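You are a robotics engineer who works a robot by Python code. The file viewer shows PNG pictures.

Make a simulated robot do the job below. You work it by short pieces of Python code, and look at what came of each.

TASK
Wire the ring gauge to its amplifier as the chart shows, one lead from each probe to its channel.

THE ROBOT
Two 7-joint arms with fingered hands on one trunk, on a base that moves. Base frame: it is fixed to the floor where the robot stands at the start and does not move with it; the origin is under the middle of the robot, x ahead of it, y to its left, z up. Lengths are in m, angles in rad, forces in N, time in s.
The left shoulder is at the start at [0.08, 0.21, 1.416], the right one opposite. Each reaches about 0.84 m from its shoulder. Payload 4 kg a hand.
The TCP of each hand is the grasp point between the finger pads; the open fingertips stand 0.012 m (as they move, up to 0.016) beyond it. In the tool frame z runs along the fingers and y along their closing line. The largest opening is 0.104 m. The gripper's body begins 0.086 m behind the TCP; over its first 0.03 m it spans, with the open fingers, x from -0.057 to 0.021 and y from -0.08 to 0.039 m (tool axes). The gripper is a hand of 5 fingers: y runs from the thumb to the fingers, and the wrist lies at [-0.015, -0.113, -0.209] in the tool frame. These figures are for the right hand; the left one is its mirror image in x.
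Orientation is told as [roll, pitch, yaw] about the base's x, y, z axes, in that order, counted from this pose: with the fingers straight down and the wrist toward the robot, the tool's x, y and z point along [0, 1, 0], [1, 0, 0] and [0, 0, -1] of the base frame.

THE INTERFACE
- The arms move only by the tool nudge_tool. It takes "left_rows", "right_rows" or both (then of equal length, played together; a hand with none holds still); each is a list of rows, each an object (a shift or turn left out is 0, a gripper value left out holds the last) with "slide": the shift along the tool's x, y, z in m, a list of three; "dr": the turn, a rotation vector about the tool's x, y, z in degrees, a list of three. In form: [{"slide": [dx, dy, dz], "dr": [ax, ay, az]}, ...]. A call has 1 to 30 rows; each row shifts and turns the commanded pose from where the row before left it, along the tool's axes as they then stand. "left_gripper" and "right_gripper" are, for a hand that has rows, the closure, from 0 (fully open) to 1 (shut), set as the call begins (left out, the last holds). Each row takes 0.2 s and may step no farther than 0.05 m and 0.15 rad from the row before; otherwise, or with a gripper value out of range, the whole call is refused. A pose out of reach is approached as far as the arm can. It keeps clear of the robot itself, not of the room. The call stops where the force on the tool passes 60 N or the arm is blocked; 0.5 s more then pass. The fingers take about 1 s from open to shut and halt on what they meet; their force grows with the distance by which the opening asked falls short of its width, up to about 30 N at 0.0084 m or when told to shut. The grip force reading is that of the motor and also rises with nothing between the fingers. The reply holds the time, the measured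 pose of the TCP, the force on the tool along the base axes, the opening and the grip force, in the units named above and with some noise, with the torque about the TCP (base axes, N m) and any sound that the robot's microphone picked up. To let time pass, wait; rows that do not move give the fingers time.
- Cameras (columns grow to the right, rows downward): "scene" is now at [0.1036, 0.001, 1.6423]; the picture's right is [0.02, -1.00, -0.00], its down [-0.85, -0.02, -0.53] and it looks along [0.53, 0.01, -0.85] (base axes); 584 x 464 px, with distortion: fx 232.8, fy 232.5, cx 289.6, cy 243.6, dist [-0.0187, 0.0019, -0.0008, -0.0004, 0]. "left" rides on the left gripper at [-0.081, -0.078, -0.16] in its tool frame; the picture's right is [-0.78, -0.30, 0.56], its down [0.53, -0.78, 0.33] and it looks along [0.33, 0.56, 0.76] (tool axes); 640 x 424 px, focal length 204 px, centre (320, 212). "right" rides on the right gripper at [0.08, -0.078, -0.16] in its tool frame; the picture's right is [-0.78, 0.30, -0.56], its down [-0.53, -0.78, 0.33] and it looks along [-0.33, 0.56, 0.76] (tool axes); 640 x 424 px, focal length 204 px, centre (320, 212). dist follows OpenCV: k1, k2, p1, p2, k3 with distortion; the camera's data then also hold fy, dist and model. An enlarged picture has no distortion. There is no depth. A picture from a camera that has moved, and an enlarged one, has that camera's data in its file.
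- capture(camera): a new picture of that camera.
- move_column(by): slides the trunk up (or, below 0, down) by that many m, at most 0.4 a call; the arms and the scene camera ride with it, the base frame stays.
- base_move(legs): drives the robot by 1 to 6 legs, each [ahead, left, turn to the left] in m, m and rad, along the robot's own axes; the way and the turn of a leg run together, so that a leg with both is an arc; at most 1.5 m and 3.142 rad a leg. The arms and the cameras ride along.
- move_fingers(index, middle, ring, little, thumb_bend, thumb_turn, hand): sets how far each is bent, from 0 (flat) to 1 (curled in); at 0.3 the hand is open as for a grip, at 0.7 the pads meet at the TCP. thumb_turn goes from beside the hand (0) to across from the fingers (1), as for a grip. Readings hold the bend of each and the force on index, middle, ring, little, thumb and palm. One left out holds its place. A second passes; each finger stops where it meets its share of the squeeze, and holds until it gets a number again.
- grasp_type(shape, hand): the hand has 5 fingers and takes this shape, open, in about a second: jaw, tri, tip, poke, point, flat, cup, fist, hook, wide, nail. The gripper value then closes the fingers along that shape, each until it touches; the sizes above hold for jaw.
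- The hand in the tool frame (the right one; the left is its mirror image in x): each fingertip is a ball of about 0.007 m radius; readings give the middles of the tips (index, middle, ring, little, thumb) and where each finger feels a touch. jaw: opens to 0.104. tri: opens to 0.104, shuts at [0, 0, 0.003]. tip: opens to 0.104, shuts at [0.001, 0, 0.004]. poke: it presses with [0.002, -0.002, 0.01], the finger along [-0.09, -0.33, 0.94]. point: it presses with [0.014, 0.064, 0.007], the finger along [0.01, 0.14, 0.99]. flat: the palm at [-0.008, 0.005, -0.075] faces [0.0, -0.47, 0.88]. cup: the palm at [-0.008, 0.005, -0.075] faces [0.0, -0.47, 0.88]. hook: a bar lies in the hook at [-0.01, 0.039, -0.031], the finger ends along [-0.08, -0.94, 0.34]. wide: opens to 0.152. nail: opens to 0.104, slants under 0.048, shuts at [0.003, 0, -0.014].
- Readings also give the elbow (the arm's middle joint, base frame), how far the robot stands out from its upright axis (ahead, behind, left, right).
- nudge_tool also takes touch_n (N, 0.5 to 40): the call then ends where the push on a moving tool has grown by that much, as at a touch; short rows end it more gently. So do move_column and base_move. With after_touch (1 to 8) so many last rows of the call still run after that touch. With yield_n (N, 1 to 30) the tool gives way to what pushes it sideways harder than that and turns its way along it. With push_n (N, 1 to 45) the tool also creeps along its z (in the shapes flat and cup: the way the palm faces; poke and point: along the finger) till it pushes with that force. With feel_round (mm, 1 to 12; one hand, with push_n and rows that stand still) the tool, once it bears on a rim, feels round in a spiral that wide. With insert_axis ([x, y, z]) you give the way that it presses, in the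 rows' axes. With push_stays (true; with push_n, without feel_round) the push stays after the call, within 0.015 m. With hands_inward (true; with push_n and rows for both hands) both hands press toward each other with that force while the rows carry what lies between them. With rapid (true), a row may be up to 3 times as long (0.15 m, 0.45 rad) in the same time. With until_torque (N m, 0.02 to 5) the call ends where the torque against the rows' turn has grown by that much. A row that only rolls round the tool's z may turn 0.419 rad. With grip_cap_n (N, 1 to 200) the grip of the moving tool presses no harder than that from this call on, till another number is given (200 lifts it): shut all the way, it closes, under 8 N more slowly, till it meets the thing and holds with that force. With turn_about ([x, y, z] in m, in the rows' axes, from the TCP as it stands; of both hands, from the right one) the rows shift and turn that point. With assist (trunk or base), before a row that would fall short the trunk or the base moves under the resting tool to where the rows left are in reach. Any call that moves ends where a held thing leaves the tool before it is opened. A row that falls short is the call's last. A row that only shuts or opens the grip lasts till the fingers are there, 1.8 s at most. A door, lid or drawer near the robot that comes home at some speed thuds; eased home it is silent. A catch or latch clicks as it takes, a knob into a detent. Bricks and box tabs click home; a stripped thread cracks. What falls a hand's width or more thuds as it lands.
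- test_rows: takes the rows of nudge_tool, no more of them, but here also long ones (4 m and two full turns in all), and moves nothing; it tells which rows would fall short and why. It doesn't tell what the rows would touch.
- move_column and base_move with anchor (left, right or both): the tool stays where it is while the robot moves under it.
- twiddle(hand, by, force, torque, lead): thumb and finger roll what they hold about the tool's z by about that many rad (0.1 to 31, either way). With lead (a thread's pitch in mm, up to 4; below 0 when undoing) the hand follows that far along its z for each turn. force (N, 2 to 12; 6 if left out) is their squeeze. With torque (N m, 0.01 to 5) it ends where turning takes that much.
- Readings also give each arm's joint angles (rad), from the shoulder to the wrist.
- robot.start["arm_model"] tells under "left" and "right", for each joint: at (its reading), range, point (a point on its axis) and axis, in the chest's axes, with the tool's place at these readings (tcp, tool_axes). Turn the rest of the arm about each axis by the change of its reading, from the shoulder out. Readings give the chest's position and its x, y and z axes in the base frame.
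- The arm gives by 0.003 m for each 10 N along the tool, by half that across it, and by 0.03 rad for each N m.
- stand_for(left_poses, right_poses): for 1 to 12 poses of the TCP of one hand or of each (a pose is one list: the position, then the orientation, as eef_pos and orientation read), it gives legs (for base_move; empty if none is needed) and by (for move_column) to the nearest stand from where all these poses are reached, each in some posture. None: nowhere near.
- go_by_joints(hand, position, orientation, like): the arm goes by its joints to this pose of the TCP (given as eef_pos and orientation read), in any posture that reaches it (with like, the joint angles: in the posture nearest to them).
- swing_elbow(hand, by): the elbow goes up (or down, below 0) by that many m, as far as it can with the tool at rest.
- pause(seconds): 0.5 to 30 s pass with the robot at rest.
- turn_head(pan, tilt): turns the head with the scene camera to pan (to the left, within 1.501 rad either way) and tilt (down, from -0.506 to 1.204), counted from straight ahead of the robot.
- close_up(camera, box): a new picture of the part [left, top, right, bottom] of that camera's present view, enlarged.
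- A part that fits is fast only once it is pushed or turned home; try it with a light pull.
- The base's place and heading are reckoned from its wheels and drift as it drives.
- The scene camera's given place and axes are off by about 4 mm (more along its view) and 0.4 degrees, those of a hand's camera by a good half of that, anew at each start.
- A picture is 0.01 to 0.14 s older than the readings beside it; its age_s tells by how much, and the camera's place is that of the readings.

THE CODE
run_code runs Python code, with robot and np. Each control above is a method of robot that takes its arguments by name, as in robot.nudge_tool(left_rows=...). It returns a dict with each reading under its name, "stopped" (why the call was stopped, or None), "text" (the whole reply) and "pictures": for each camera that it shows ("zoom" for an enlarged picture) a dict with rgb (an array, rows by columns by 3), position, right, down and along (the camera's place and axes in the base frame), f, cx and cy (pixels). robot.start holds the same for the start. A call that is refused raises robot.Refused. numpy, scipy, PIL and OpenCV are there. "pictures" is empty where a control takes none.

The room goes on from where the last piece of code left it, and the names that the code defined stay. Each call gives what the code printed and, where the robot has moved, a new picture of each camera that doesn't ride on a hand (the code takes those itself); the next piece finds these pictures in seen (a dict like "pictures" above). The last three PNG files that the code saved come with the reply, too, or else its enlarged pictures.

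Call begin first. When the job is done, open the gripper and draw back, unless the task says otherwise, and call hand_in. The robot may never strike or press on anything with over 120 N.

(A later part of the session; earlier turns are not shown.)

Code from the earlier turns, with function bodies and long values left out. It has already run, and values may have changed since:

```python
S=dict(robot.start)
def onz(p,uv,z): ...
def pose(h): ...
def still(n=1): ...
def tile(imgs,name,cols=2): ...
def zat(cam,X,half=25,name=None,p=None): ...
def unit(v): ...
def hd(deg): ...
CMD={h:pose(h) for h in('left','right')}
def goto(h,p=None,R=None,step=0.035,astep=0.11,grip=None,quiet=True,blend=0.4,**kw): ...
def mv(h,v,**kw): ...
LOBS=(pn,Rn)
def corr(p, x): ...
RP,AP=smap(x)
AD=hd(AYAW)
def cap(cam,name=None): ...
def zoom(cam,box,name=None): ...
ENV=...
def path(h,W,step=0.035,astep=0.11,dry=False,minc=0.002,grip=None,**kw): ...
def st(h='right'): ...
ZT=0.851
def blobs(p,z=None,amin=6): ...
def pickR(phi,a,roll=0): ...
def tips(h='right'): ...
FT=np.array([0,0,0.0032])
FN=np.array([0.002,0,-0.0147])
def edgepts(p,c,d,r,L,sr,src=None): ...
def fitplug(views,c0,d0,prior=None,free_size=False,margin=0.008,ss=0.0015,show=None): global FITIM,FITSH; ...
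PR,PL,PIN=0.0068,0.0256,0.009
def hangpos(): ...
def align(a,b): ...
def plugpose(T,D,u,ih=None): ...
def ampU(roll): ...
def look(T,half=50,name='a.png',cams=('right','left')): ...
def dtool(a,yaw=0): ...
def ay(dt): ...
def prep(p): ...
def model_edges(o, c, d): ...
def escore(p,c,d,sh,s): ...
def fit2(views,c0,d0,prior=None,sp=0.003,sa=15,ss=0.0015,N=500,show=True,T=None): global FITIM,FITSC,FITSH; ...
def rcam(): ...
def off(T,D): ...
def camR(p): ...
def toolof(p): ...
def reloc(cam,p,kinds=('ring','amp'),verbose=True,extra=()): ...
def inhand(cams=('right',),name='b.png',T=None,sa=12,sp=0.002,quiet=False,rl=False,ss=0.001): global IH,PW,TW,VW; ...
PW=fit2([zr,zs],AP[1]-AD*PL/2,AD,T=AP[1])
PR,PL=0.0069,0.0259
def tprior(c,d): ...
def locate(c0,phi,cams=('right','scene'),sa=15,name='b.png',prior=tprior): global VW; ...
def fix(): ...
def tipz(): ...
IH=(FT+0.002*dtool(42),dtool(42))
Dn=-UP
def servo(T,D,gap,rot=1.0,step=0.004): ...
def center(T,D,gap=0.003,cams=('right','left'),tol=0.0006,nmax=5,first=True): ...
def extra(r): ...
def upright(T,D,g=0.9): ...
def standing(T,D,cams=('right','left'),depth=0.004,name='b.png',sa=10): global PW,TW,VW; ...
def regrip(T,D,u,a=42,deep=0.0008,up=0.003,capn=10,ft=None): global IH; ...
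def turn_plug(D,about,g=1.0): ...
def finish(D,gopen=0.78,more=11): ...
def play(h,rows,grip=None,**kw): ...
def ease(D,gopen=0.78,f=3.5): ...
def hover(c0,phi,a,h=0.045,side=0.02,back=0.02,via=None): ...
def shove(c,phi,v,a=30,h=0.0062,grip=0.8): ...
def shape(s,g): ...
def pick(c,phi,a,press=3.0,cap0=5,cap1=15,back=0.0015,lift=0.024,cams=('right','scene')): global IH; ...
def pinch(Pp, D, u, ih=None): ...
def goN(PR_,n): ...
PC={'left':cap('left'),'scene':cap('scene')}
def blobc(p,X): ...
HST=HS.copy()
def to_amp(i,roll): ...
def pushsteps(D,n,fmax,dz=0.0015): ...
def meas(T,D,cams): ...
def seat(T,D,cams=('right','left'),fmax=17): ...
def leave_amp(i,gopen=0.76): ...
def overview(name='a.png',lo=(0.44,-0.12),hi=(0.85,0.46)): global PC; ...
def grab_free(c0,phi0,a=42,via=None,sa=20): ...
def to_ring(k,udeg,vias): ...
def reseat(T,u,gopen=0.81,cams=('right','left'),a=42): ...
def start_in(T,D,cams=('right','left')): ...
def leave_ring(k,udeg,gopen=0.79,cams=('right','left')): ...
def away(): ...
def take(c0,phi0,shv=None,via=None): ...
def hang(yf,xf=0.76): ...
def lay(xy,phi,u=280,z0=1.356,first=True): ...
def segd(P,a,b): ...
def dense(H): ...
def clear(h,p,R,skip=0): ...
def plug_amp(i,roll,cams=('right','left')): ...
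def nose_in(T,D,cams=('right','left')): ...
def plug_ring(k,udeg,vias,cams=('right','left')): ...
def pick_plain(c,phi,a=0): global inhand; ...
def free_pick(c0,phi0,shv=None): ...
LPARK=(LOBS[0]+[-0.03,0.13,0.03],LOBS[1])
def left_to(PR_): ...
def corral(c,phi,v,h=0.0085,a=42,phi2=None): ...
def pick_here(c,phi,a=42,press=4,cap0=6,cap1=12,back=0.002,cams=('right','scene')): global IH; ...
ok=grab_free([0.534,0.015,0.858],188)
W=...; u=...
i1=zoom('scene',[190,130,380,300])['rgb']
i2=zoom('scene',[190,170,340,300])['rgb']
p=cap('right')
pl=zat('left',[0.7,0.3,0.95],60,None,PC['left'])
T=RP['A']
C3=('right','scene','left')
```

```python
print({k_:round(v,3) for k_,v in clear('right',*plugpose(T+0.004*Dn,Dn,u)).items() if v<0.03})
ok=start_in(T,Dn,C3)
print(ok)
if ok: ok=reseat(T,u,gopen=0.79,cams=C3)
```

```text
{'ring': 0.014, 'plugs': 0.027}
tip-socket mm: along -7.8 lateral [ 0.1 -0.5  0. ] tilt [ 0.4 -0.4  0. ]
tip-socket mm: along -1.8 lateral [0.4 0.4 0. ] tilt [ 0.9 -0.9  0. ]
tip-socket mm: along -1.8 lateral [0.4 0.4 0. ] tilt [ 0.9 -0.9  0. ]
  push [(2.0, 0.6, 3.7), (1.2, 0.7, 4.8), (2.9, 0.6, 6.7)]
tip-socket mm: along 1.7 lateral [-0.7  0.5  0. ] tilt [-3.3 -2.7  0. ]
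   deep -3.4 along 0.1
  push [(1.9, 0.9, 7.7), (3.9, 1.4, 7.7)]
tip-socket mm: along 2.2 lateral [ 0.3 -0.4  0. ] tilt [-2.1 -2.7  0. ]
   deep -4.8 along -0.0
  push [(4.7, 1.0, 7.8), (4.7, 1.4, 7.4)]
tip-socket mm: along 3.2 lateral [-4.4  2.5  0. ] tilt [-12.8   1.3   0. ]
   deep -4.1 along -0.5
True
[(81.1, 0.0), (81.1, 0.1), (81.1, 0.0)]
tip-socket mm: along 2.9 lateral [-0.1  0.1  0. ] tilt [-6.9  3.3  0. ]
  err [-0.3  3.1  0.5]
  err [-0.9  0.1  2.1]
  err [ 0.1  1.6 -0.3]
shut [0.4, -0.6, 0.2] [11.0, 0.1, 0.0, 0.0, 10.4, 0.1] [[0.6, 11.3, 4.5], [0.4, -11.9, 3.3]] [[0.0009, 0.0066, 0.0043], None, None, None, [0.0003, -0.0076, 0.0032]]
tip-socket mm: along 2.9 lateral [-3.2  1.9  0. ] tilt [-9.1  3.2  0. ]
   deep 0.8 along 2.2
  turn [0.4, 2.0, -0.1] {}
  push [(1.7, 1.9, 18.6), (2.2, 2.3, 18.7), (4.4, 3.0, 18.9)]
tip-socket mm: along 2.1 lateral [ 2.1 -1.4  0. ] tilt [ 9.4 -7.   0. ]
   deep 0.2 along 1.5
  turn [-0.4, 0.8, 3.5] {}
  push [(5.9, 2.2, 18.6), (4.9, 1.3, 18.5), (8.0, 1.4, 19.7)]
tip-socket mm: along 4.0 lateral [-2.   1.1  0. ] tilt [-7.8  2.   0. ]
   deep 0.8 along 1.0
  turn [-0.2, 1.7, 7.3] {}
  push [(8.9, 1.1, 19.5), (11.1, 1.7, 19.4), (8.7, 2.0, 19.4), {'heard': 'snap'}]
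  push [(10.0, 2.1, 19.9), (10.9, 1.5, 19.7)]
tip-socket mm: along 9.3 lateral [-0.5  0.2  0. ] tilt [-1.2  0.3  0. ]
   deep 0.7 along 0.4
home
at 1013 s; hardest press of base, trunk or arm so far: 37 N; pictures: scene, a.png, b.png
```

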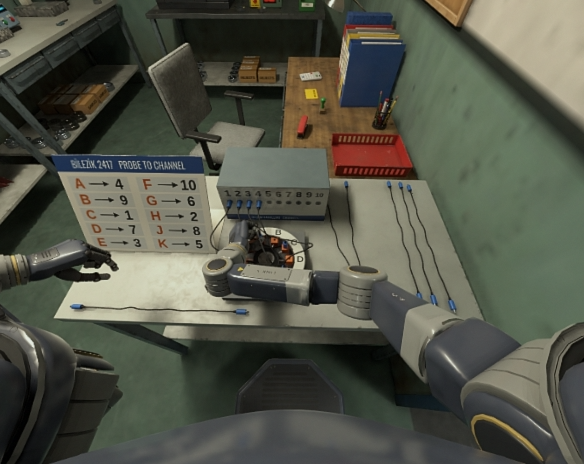

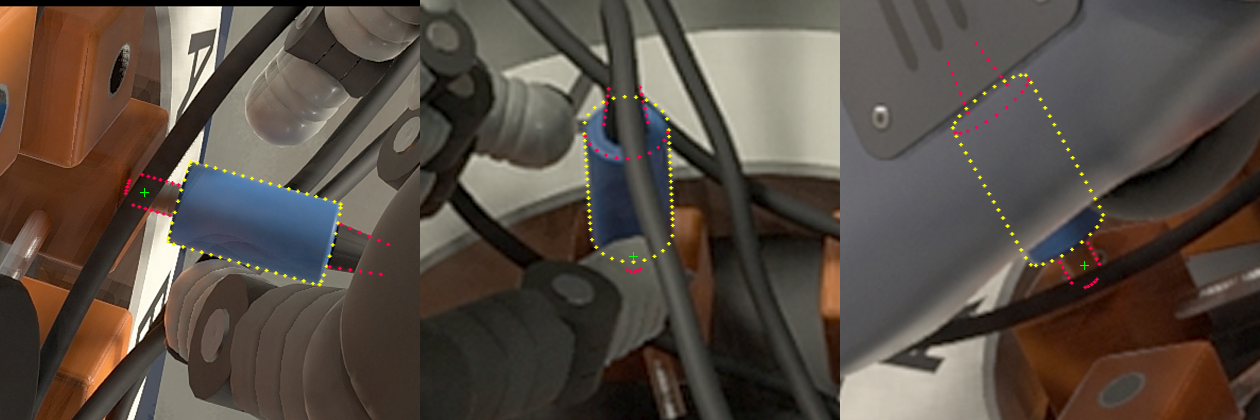

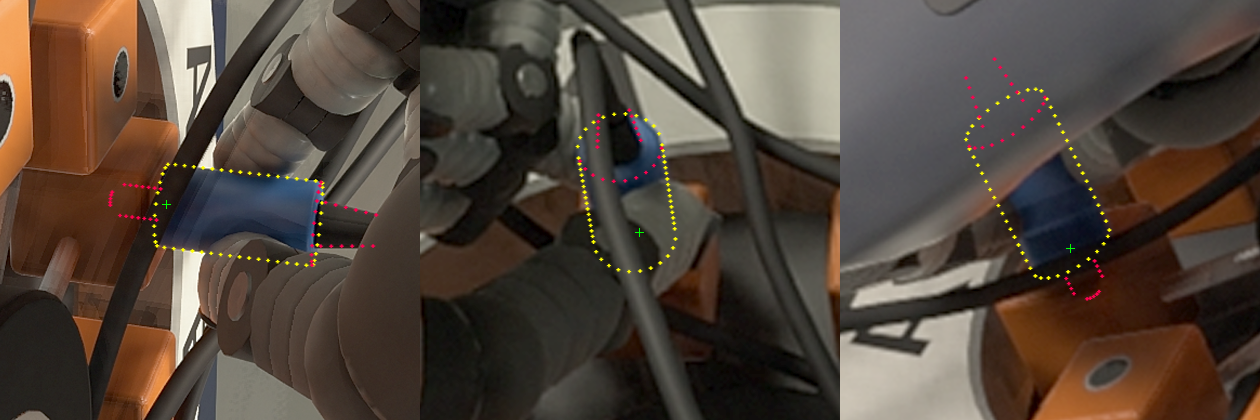

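```python
INHOLE=None
def inhand(cams=('right',),name='b.png',T=None,sa=12,sp=0.002,quiet=False,rl=False,ss=0.001):
    global IH,VW,PW,TW
    P,R=pose('right'); cw,dw=P+R@IH[0],R@IH[1]; VW=[]
    for cam in cams:
        p=PC[cam] if cam!='right' else rcam()
        m=cw+0.004*dw if T is None else (cw+T)/2
        z=zat(cam,m,39 if cam=='scene' else (36 if T is None else 40),None,p)
        if rl: z=corr(z,reloc(cam,p,verbose=False)[0])
        VW.append(z)
    if cams[0]=='right': P,R=toolof(VW[0]); cw,dw=P+R@IH[0],R@IH[1]
    TW=(P,R)
    ti,tt=tips(); mid=P+R@((ti+tt)/2)
    def pri(c,d):
        e=c-mid; o=np.c_[(e-d*(e*d).sum(1,keepdims=True))/0.0025,(d@R[:,1])/0.2]
        if INHOLE is not None:
            T_,D_=INHOLE; e=c+d*(PL/2+PIN)-T_; o=np.c_[o,(e-D_*(e@D_)[:,None])/0.0008]
        return o
    c1,d1=fit2(VW,cw,dw,pri,sp=sp,sa=sa,T=T,N=400,ss=ss)
    IH=(R.T@(c1-P),R.T@d1); PW=(c1,d1)
    if not quiet: print('in tool',(IH[0]*1000).round(1),'a,yaw',ay(IH[1]),FITSC,'shift',(FITSH[1:]*1000).round(1).tolist())
    if name: tile(FITIM,name,3)
    return c1,d1
_inhand=inhand
def meas(T,D,cams):
    global INHOLE
    INHOLE=(T,D)
    try: inhand(cams,T=T,rl=True,quiet=True,sa=8,sp=0.002,ss=0.0007)
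    finally: INHOLE=None
    e=off(T,D); ti,tt=tips(); v=IH[0]-(ti+tt)/2; dt=IH[1]; un=unit([dt[2],0,-dt[0]])
    return e@D,np.degrees(np.arccos(min(1,PW[1]@D))),v@un,v@dt
leave_ring('A',122,cams=C3)
```

```text
ease [10.9, 8.1, 9.5, 6.9, 2.4] open F [0.2, 0.2, -0.3] {}
[(70.5, 0.0), (70.5, 0.0), (70.4, 0.2)]
tip-socket mm: along 9.3 lateral [ 0.5 -0.1  0. ] tilt [2.4 0.2 0. ]
[-0.1, 0.5, 0.7]
at 1020 s; hardest press of base, trunk or arm so far: 37 N; pictures: scene, c.png, a.png
```

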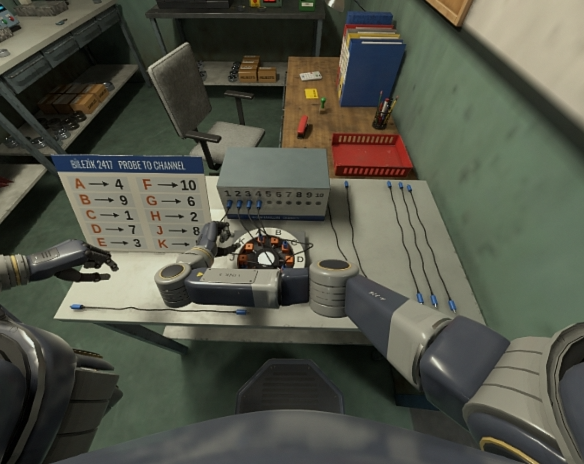

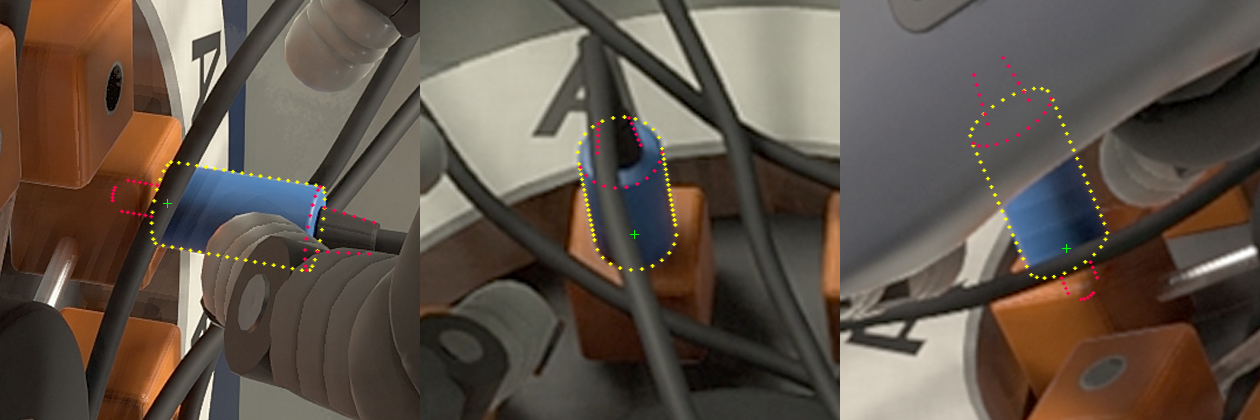

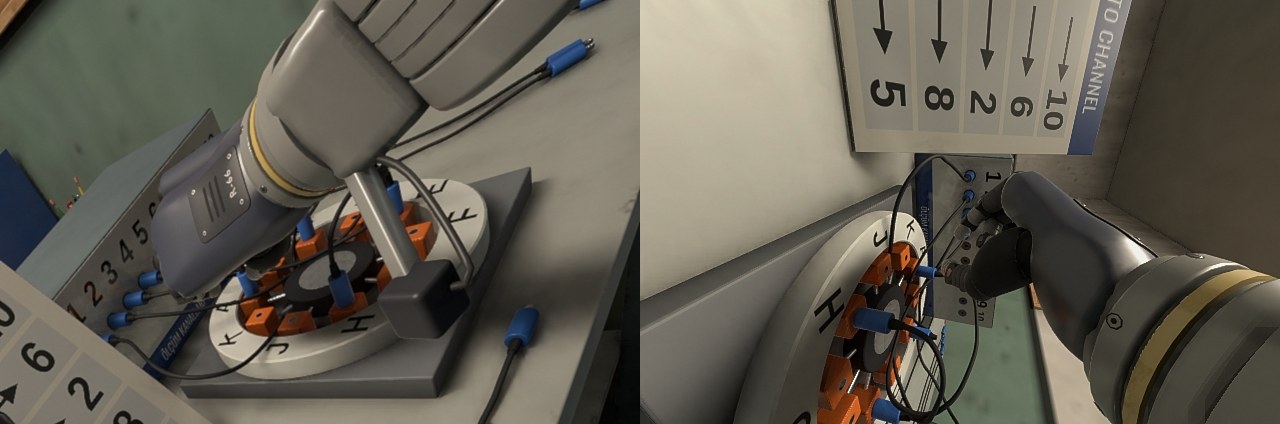

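```python
def away_left():
    P,R=CMD['right']
    path('right',[(P+[-0.01,0,0.12],R),plugpose([0.58,0.15,1.10],Dn,hd(185),(FT,dtool(42))),([0.56,0.0,1.05],[0,0,1.1])],step=0.035); fix()
    left_to(LOBS)
def ringview(name='a.png'):
    a=zoom('scene',[205,185,345,300]); b=zat('left',[0.66,0.26,0.94],75,None,PC['left']); tile([a['rgb'],b['rgb']],name); return a,b
away_left(); ringview();
```

```text
at 1027 s; hardest press of base, trunk or arm so far: 37 N; pictures: scene, a.png
```

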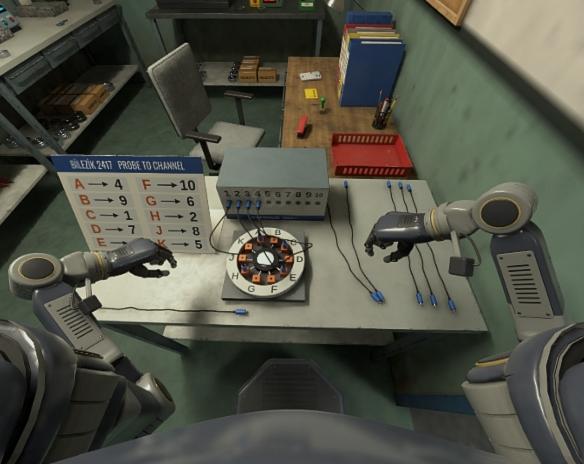

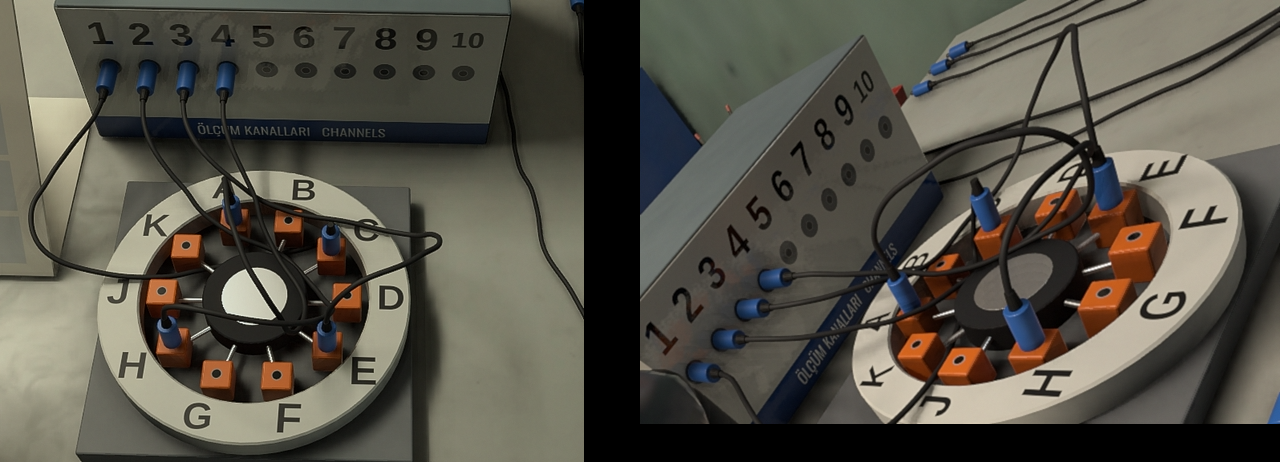

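```python
import inspect
print(LOBS,LPARK,FT,AD); print({k:v.round(4).tolist() for k,v in RP.items()}); print({k:v.round(4).tolist() for k,v in (AP.items() if isinstance(AP,dict) else enumerate(AP))})
a=zoom('scene',[60,60,520,400],'a.png')
```

```text
(array([0.5661, 0.5117, 0.9723]), array([[ 0.6853,  0.7124,  0.1509],
       [ 0.7244, -0.6455, -0.2422],
       [-0.0751,  0.2753, -0.9584]])) (array([0.5361, 0.6417, 1.0023]), array([[ 0.6853,  0.7124,  0.1509],
       [ 0.7244, -0.6455, -0.2422],
       [-0.0751,  0.2753, -0.9584]])) [0.     0.     0.0032] [ 0.9997 -0.0226  0.    ]
{'A': [0.7029, 0.2945, 0.8969], 'B': [0.7019, 0.2513, 0.8969], 'C': [0.6757, 0.2169, 0.8969], 'D': [0.6343, 0.2044, 0.8969], 'E': [0.5934, 0.2187, 0.8969], 'F': [0.5688, 0.2543, 0.8969], 'G': [0.5698, 0.2976, 0.8969], 'H': [0.596, 0.332, 0.8969], 'J': [0.6375, 0.3444, 0.8969], 'K': [0.6783, 0.3301, 0.8969]}
{1: [0.8204, 0.3988, 0.9454], 2: [0.8197, 0.3668, 0.9454], 3: [0.8189, 0.3348, 0.9454], 4: [0.8182, 0.3028, 0.9454], 5: [0.8175, 0.2708, 0.9454], 6: [0.8168, 0.2387, 0.9454], 7: [0.816, 0.2067, 0.9454], 8: [0.8153, 0.1747, 0.9454], 9: [0.8146, 0.1427, 0.9454], 10: [0.8139, 0.1107, 0.9454]}
at 1027 s; hardest press of base, trunk or arm so far: 37 N; pictures: a.png
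```

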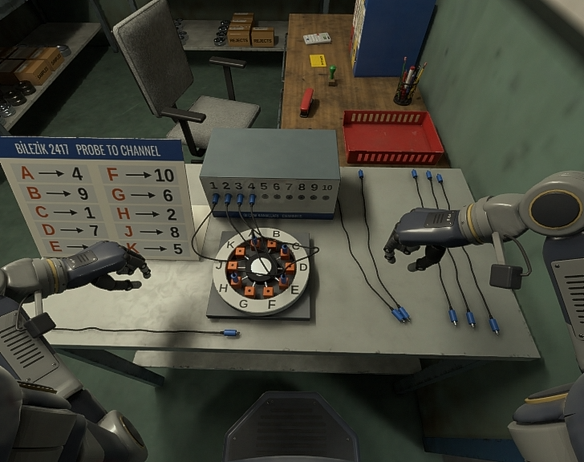

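```python
print(ENV)
a=zoom('scene',[330,170,470,320],'a.png')
print([(X.round(3).tolist(),round(A)) for X,A in blobs(a)])
```

```text
{'table': ([0.445, -0.36, 0.8], [1.04, 0.88, 0.85]), 'amp': ([0.816, 0.08, 0.85], [1.0, 0.43, 1.01]), 'chart': ([0.67, 0.44, 0.85], [0.87, 0.88, 0.95]), 'wall': ([0.2, -0.6, 0], [2, -0.39, 2]), 'ring': ([0.52, 0.16, 0.85], [0.755, 0.39, 0.895]), 'cab': ([0.2, -0.6, 1.42], [1.0, -0.26, 2.2]), 'chart2': ([0.71, 0.437, 0.95], [0.87, 0.88, 1.03]), 'chart3': ([0.75, 0.433, 1.03], [0.87, 0.88, 1.13])}
[([1.001, -0.196, 0.858], 295), ([0.999, -0.023, 0.858], 259), ([0.995, -0.242, 0.858], 305), ([0.98, -0.272, 0.858], 321), ([0.529, -0.056, 0.858], 777), ([0.525, -0.178, 0.858], 395), ([0.52, -0.217, 0.858], 408), ([0.504, -0.265, 0.858], 431)]
at 1027 s; hardest press of base, trunk or arm so far: 37 N; pictures: a.png
```

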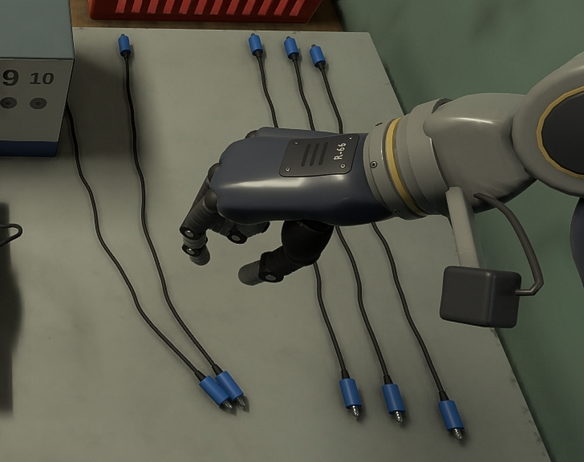

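```python
print(FN,HST.round(3).tolist())
st()
PC['scene']=cap('scene')
a=zat('scene',[0.53,-0.056,0.858],20,'a.png',PC['scene'])
b=cap('right','b.png')
```

```text
[ 0.002   0.     -0.0147] [[0.0, 0.016, 0.003, 0.008], [0.0, -0.016, 0.003, 0.008], [0.003, 0.032, -0.015, 0.012], [0.005, 0.035, -0.05, 0.014], [0.003, -0.037, -0.015, 0.013], [0.0, -0.035, -0.05, 0.022], [-0.01, 0.0, -0.045, 0.01], [-0.03, 0.0, -0.055, 0.012], [-0.04, 0.005, -0.065, 0.012], [-0.045, 0.015, -0.08, 0.014], [-0.035, -0.02, -0.1, 0.025], [0.0, -0.02, -0.1, 0.025], [-0.015, -0.06, -0.14, 0.042], [-0.015, -0.113, -0.209, 0.055], [0.08, -0.078, -0.16, 0.028], [0.04, -0.09, -0.18, 0.015]]
right p=[ 0.5584 -0.0034  1.0483] o=[-0.004 -0.004  1.098] F=[0.4, -0.6, 0.1] M=[0.01, 0.02, 0.02] gap=0.0229 gf=0.0 ff=[0.0, 0.0, 0.1, 0.1, 0.0, 0.0] t=1026.7 
   q [1.333, 0.864, -1.223, 2.072, 1.391, -1.595, -0.545] elbow [0.3011, -0.2303, 1.0859]
at 1027 s; hardest press of base, trunk or arm so far: 37 N; pictures: a.png, b.png
```

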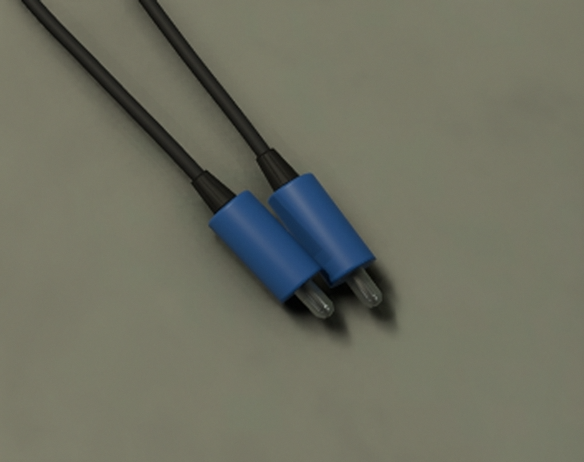

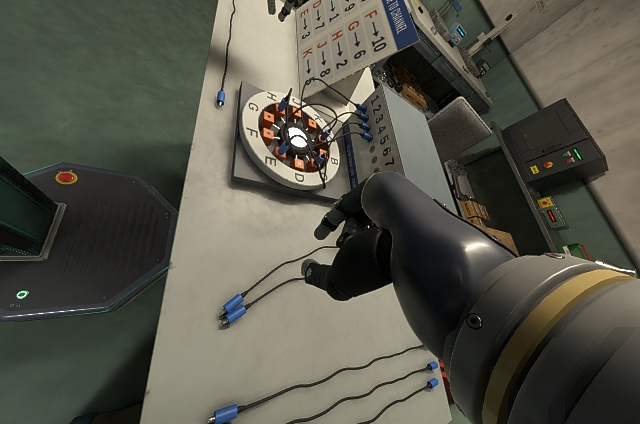

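```python
pa=onz(a,(268,247),ZT+0.0068); pb=onz(a,(322,230),ZT+0.0068); print(pa,pb)
hover((pa+pb)/2,205,42,side=-0.03,h=0.05,via=[([0.56,-0.04,0.98],[0,0,1.2])])
c1,f1=locate(pa,215,name='a.png',sa=10); c2,f2=locate(pb,207,name='b.png',sa=10)
z=zat('right',(pa+pb)/2-0.03*hd(208),70,'c.png',rcam())
```

```text
[ 0.5263 -0.0492  0.8578] [ 0.5309 -0.064   0.8578]
plug [ 0.5288 -0.0474  0.8568] phi 215.7 dz 0.005 [(33.4, 0.0), (33.4, 0.0), (33.4, 0.0)] [[-1.7, -1.7]]
plug [ 0.5332 -0.0627  0.8572] phi 207.1 dz 0.005 [(43.0, 0.0), (42.9, 0.0), (42.9, 0.0)] [[-1.5, -1.4]]
at 1031 s; hardest press of base, trunk or arm so far: 37 N; pictures: scene, a.png, b.png, c.png
```

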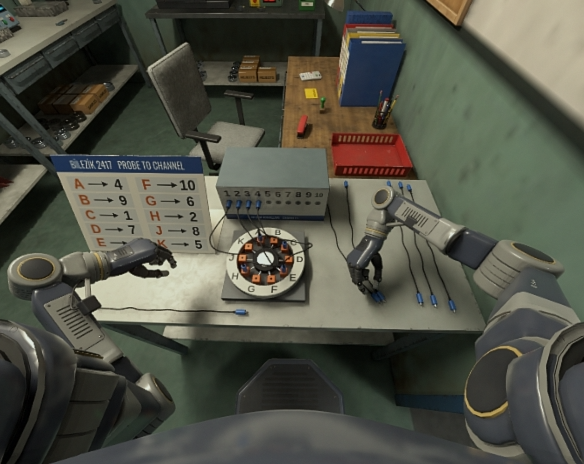

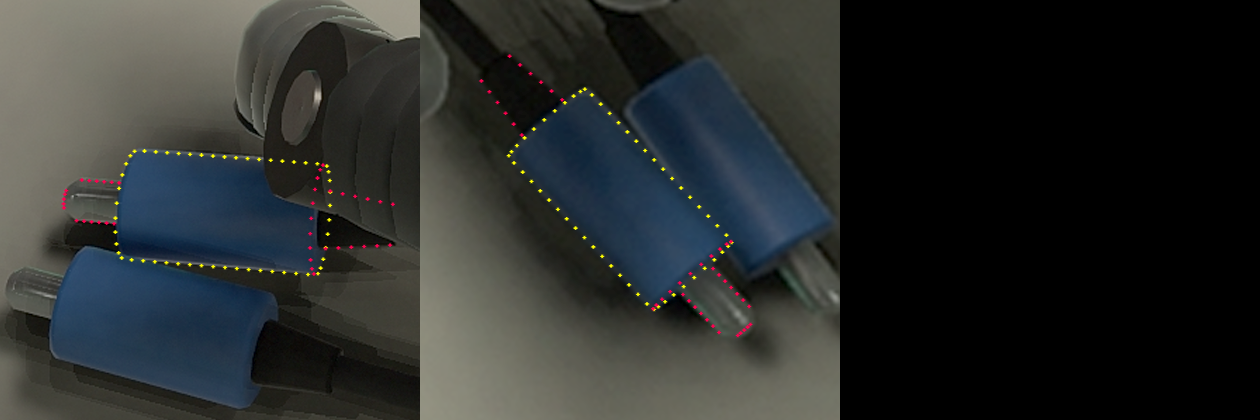

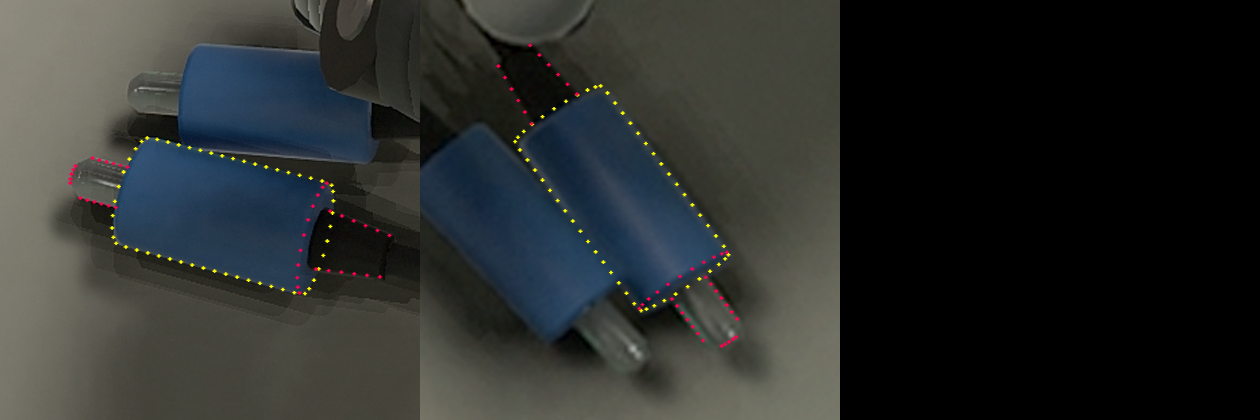

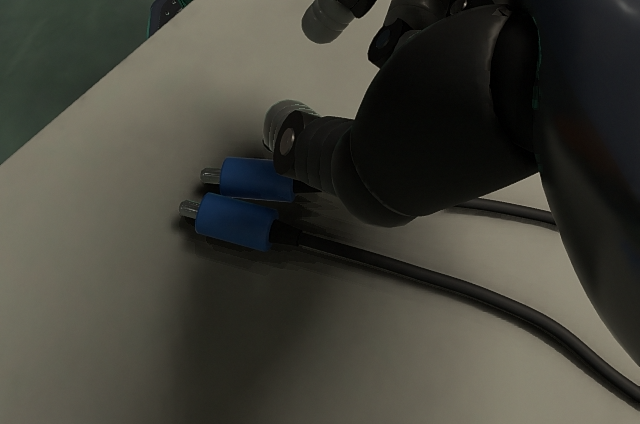

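```python
m=(c1+c2)/2; ph=(f1+f2)/2; d=hd(ph); Rp=pickR(ph,42); ti,tt=tips(); print(ti,tt)
g=m-0.033*d; g[2]=ZT+0.0075
fix(); goto('right',g+[0,0,0.025]-Rp@ti,Rp,blend=0); play('right',still(1)); fix()
r=goto('right',g+[0,0,0.001]-Rp@ti,Rp,step=0.004,blend=0,touch_n=3); print(S['right_contact_force'],tipz()[0])
z=zat('right',m-0.015*d,55,'a.png',rcam())
mv('right',d*0.030,step=0.002,blend=0); print(S['right_contact_force'])
z=zat('right',m,55,'b.png',rcam())
```

```text
[0.0001 0.0177 0.0045] [-0.0001 -0.0194  0.0028]
[0.3, 0.2, 0.3] [6.7, 8.0]
[-0.1, -0.3, -0.1]
at 1038 s; hardest press of base, trunk or arm so far: 37 N; pictures: scene, a.png, b.png
```

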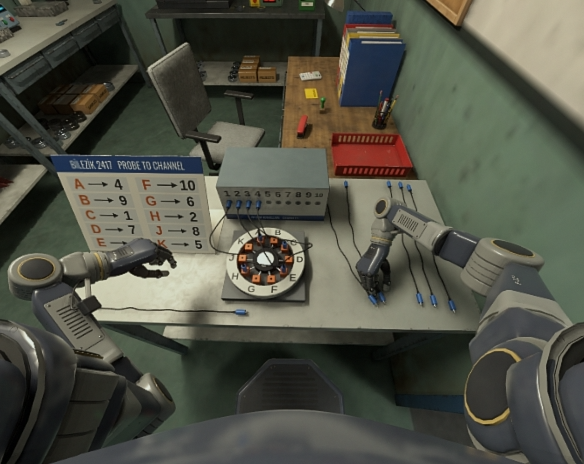

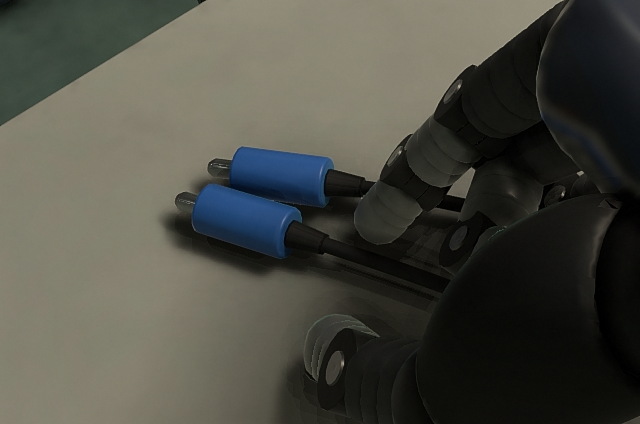

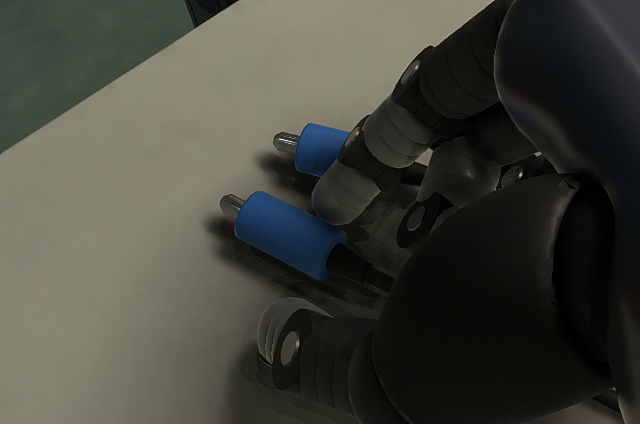

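```python
mv('right',d*0.006,step=0.002,blend=0)
mv('right',[0.012,-0.048,0],step=0.003,blend=0); print(S['right_contact_force'])
mv('right',[0,0.004,0],blend=0); mv('right',[0,0,0.04],step=0.012)
mv('right',[0.0,0.02,0.03]); play('right',still(1))
print(overview('a.png',lo=(0.44,-0.3)))
z=cap('right','b.png')
```

```text
[1.0, 0.1, 0.2]
[([0.738, 0.3, 0.858], 113), ([0.713, 0.219, 0.858], 149), ([0.622, 0.342, 0.858], 137), ([0.62, 0.221, 0.858], 175), ([0.546, -0.113, 0.858], 352), ([0.521, -0.04, 0.858], 370), ([0.484, 0.339, 0.858], 356)]
at 1045 s; hardest press of base, trunk or arm so far: 37 N; pictures: scene, a.png, b.png
```

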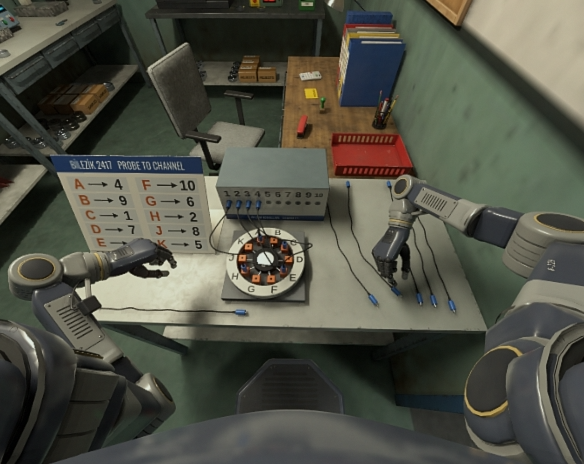

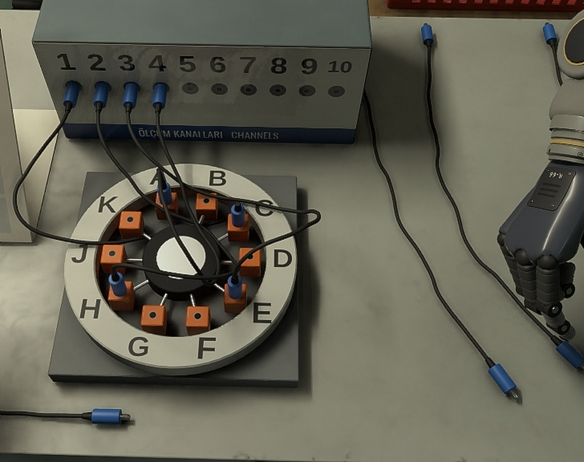

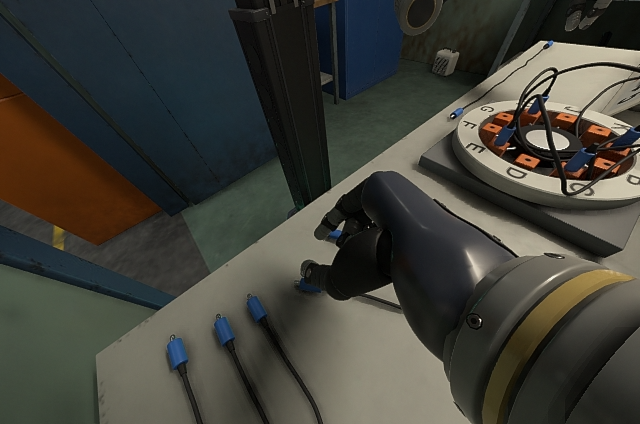

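```python
ok=take([0.523,-0.039,0.858],211); print(ok); st()
```

```text
plug [ 0.5214 -0.0414  0.8576] phi 208.5 dz 0.004 [(105.0, 0.0), (105.0, 0.0), (105.0, 0.0)] [[0.6, -0.2]]
STOPPED: stopped in row 7 (right hand): the force on the tool changed by as much as was asked; the commanded pose now lies on the row's line, as far along as the tool got
down [0.6, -1.6, 4.2] [0.8, 0.7, 0.1, 0.0, 2.8, 0.0] [4.4, 6.0]
shut [-0.7, 0.1, 2.7] [2.9, 0.1, 0.0, 0.0, 2.2, 0.0] 0.0113
held [5.9, 0.0, 0.0, 0.0, 5.9, 0.1] 0.0083
in tool [  2.5  -1.6 -13.7] a,yaw [24.  -2.3] [(58.9, 0.0), (58.9, 0.0), (58.8, 0.0)] shift [[-1.7, -1.1]]
True
right p=[ 0.5191 -0.0418  0.8666] o=[ 0.455 -0.001  2.064] F=[-0.8, -0.6, -0.1] M=[-0.02, 0.0, -0.01] gap=0.0083 gf=6.8 ff=[5.9, 0.0, 0.0, 0.0, 5.9, 0.1] t=1058.3 
   q [0.878, 1.155, -1.909, 1.22, 1.902, -1.59, -1.571] elbow [0.4293, -0.235, 1.1708]
at 1058 s; hardest press of base, trunk or arm so far: 37 N; pictures: scene, a.png, b.png
```

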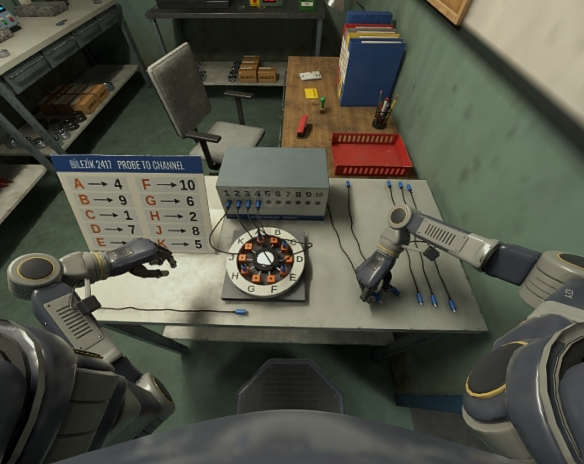

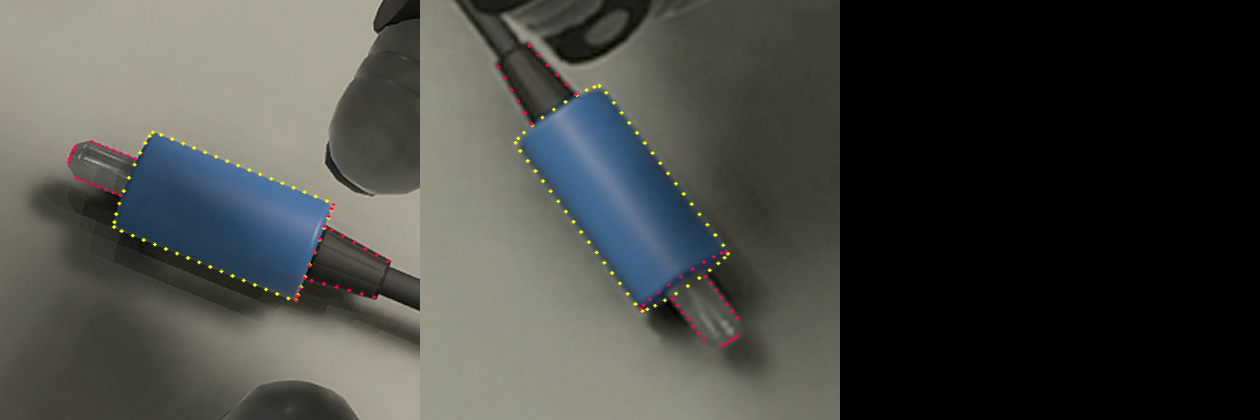

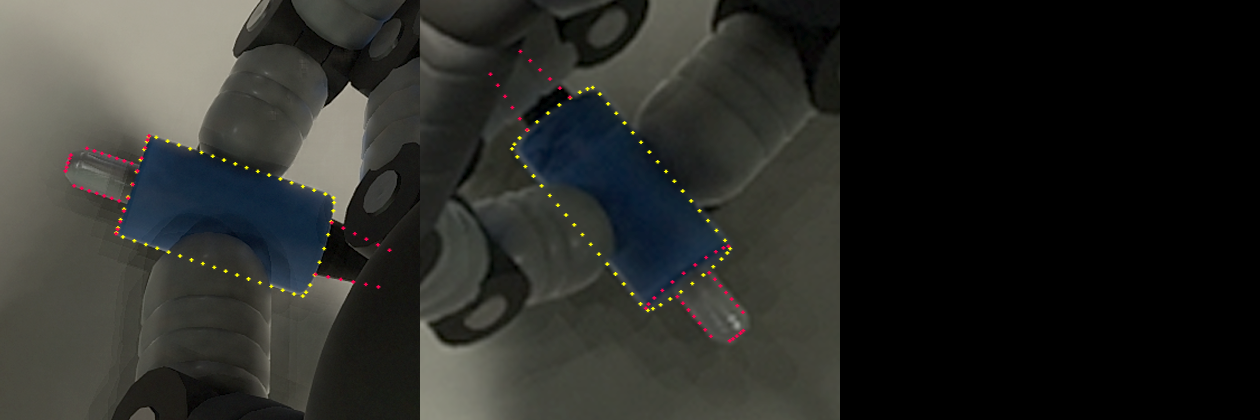

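```python
hang(-0.03,0.75); st(); z=cap('scene','a.png'); z=cap('left','b.png')
```

```text
right p=[ 0.7551 -0.0051  1.3805] o=[ 1.988  0.033 -0.256] F=[0.3, 0.5, -0.3] M=[0.0, 0.02, 0.0] gap=0.0081 gf=7.3 ff=[6.4, 0.0, 0.0, 0.0, 6.4, 0.1] t=1069.5 
   q [1.211, 1.162, -1.201, 1.738, 2.426, -0.25, 0.714] elbow [0.3461, -0.2726, 1.1626]
at 1072 s; hardest press of base, trunk or arm so far: 37 N; pictures: scene, a.png, b.png
```

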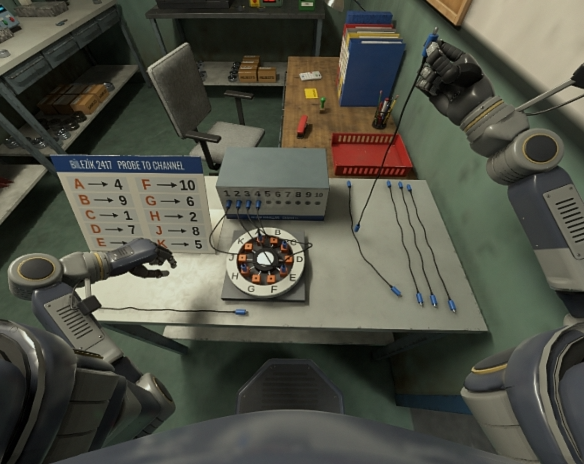

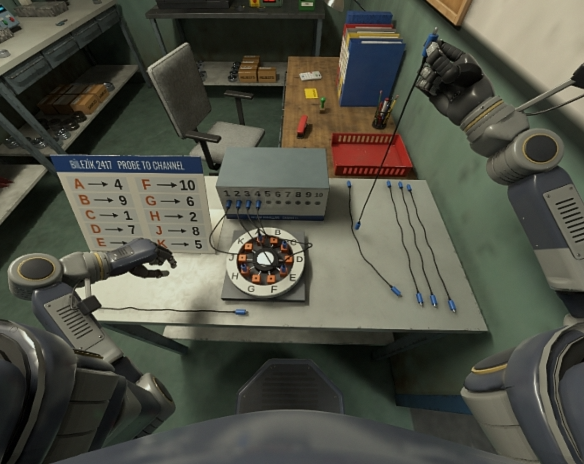

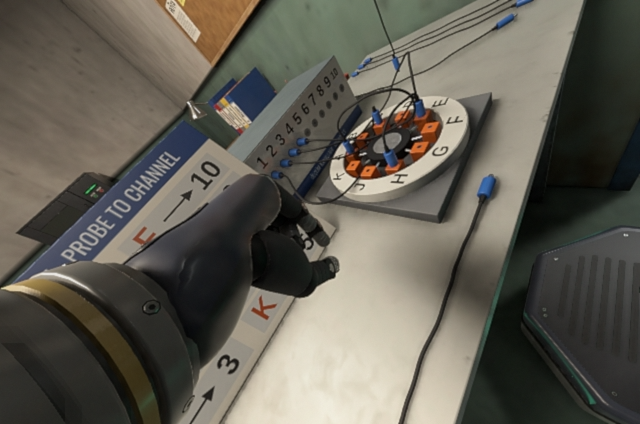

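```python
lay((0.555,0.105),180,first=True if False else False); o=overview('a.png'); print(o)
X=[x for x,A in o if x[1]<0.16 and x[1]>0.0]; print(X)
if X: c,phi=locate(np.array(X[0]),180,cams=('scene',),sa=30)
```

```text
[([0.739, 0.3, 0.858], 113), ([0.713, 0.22, 0.858], 130), ([0.622, 0.342, 0.858], 148), ([0.62, 0.22, 0.858], 189), ([0.567, 0.104, 0.858], 343), ([0.546, -0.113, 0.858], 380), ([0.483, 0.34, 0.858], 344)]
[[0.567, 0.104, 0.858]]
plug [0.5659 0.1044 0.8579] phi 177.1 dz 0.003 [(50.4, 0.0), (50.4, 0.0), (50.3, 0.0)] []
at 1096 s; hardest press of base, trunk or arm so far: 37 N; pictures: scene, a.png, b.png
```

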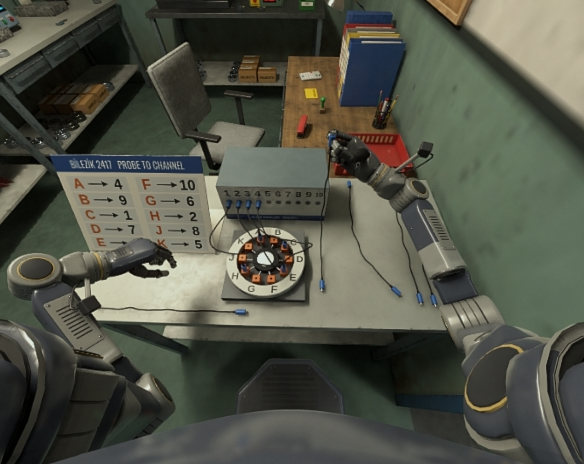

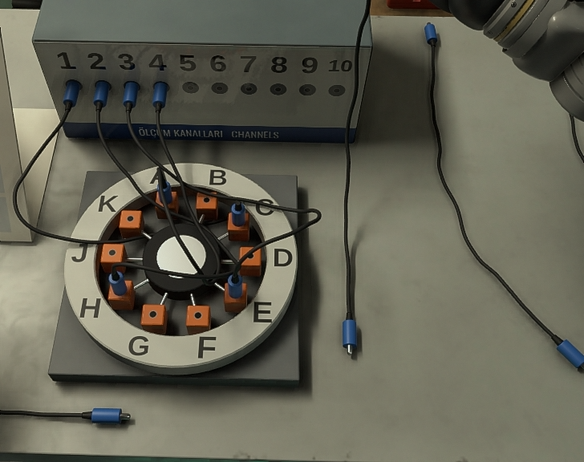

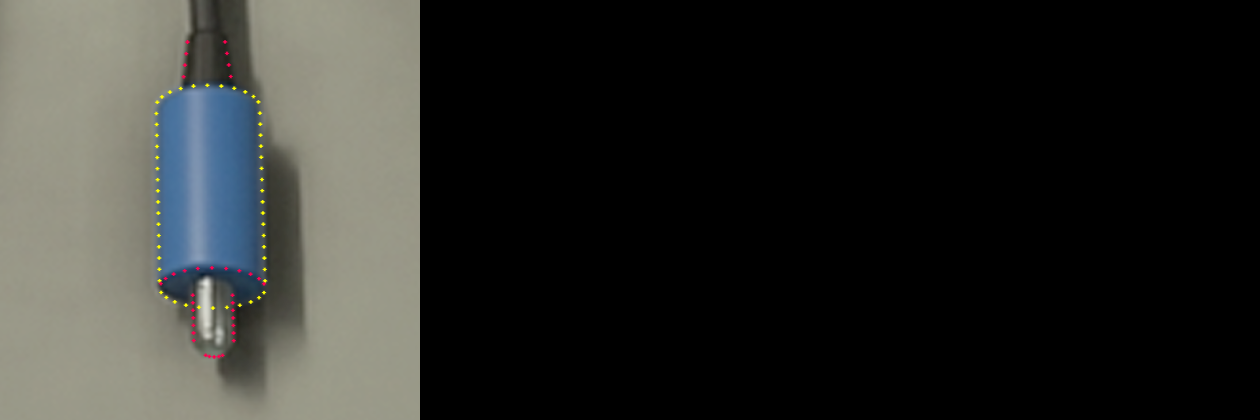

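```python
for roll in (35,40,45,50,55,60):
    print(roll,{k:round(v,3) for k,v in clear('right',*plugpose(AP[5]+0.009*AD,AD,ampU(roll))).items() if v<0.03})
PC['left']=cap('left')
ok=plug_amp(5,50); print(ok); st()
```

```text
35 {'amp': 0.004, 'plugs': 0.006}
40 {'amp': 0.004, 'plugs': 0.007}
45 {'amp': 0.004, 'plugs': 0.009}
50 {'amp': 0.004, 'plugs': 0.011}
55 {'amp': 0.004, 'plugs': 0.013}
60 {'amp': 0.004, 'plugs': 0.014}
right p=[0.7729 0.2801 0.9354] o=[ 0.368  0.872 -1.657] F=[0.3, 0.2, 0.9] M=[0.01, -0.02, -0.01] gap=0.0066 gf=6.7 ff=[6.1, 0.0, 0.0, 0.0, 6.1, 0.1] t=1103.8 
   q [-0.276, 0.752, -0.424, 1.119, 0.232, -1.47, 2.573] elbow [0.453, 0.0341, 1.0545]
in tool [  2.1  -1.6 -11.7] a,yaw [23.2 -1.7] [(57.8, 0.0), (57.7, 0.1), (57.7, 0.1)] shift [[0.1, 0.5]]
tip-socket mm: along -26.1 lateral [ 0.   1.2 -1.6] tilt [-0.  -0.8 -0.1]
clear at home {'amp': 0.005, 'plugs': 0.013}
tip-socket mm: along -7.5 lateral [ 0.1  2.4 -1.5] tilt [0.  0.6 0.6]
tip-socket mm: along -3.4 lateral [0.  0.6 0.6] tilt [0.  0.8 0.4]
tip-socket mm: along -2.4 lateral [-0.  -0.4  0.1] tilt [0.  0.5 0.8]
STOPPED: stopped in row 9 (right hand): the force on the tool changed by as much as was asked; the commanded pose now lies on the row's line, as far along as the tool got
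[-2.1, -1.4, -2.1]
tip-socket mm: along 1.9 lateral [-0.  -0.1 -0.1] tilt [0.2 6.9 8.1]
   deep -2.4 along -1.9
  turn [-1.2, 2.9, 1.8] {}
  push [(1.2, 3.3, 16.4), (3.5, 3.5, 16.4), (3.9, 1.8, 17.1)]
tip-socket mm: along 2.9 lateral [-0.  -0.2  0. ] tilt [-0.1 -4.1 -2.6]
   deep -2.9 along -2.2
  turn [-5.4, 0.6, 0.3] {}
  push [(6.9, 1.5, 18.2), (7.0, 1.6, 18.2), (7.5, 1.4, 18.5)]
tip-socket mm: along 4.5 lateral [0.  0.4 0.5] tilt [-0.1 -2.3 -0.6]
   deep -3.1 along -1.7
  push [(8.2, 4.2, 18.2), (8.5, 3.6, 18.3), (7.8, 3.3, 18.1), {'heard': 'snap'}]
  push [(10.0, 3.2, 18.9), (12.8, 2.3, 19.7)]
tip-socket mm: along 8.7 lateral [0.  0.1 0.3] tilt [-0.  -1.2 -0.1]
   deep -2.5 along -1.5
home
True
right p=[0.8113 0.2782 0.938 ] o=[ 0.22   0.858 -1.804] F=[-12.8, 0.5, 2.3] M=[-0.01, -0.13, -0.04] gap=0.005 gf=17.9 ff=[19.7, 0.0, 0.0, 0.1, 20.0, 0.0] t=1120.2 
   q [-0.309, 0.939, -0.353, 0.808, 0.298, -1.447, 2.517] elbow [0.4903, 0.0534, 1.095]
at 1120 s; hardest press of base, trunk or arm so far: 37 N; pictures: scene, b.png
```

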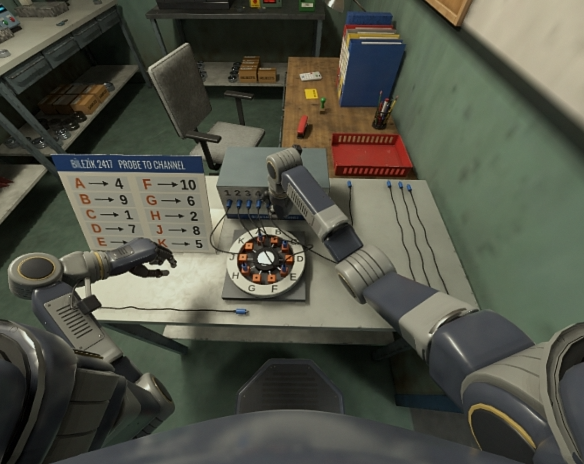

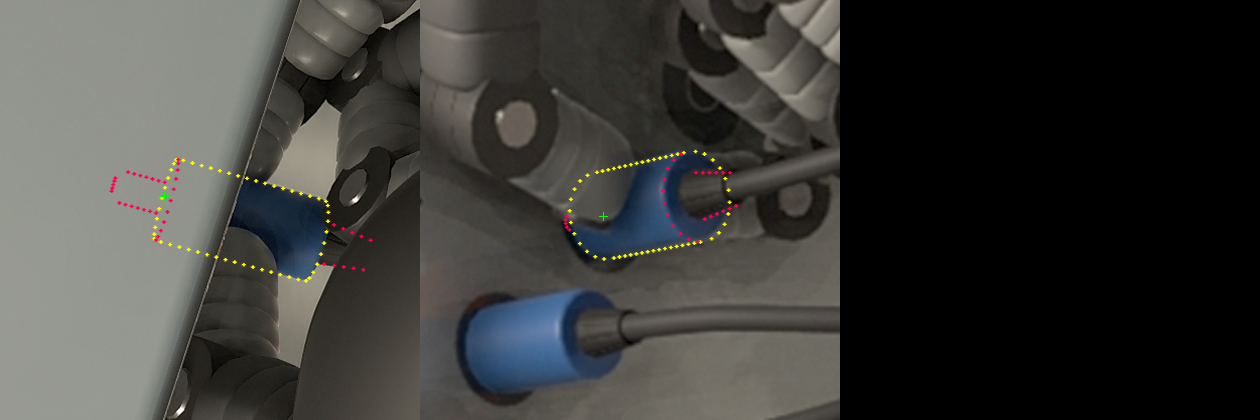

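```python
leave_amp(5); o=overview('a.png',lo=(0.44,-0.3)); print(o)
```

```text
ease [12.8, 12.2, 8.2, 4.6, 1.5] open F [0.3, -0.8, -1.1] {}
[(76.7, 0.0), (76.6, 0.0), (76.6, 0.0)]
tip-socket mm: along 7.7 lateral [0.  0.  0.3] tilt [-0.  -0.3  0.2]
[([0.738, 0.3, 0.858], 99), ([0.714, 0.219, 0.858], 136), ([0.622, 0.342, 0.858], 140), ([0.62, 0.221, 0.858], 190), ([0.557, -0.073, 0.858], 364), ([0.546, -0.113, 0.858], 368), ([0.483, 0.34, 0.858], 348)]
at 1135 s; hardest press of base, trunk or arm so far: 37 N; pictures: scene, c.png, a.png
```

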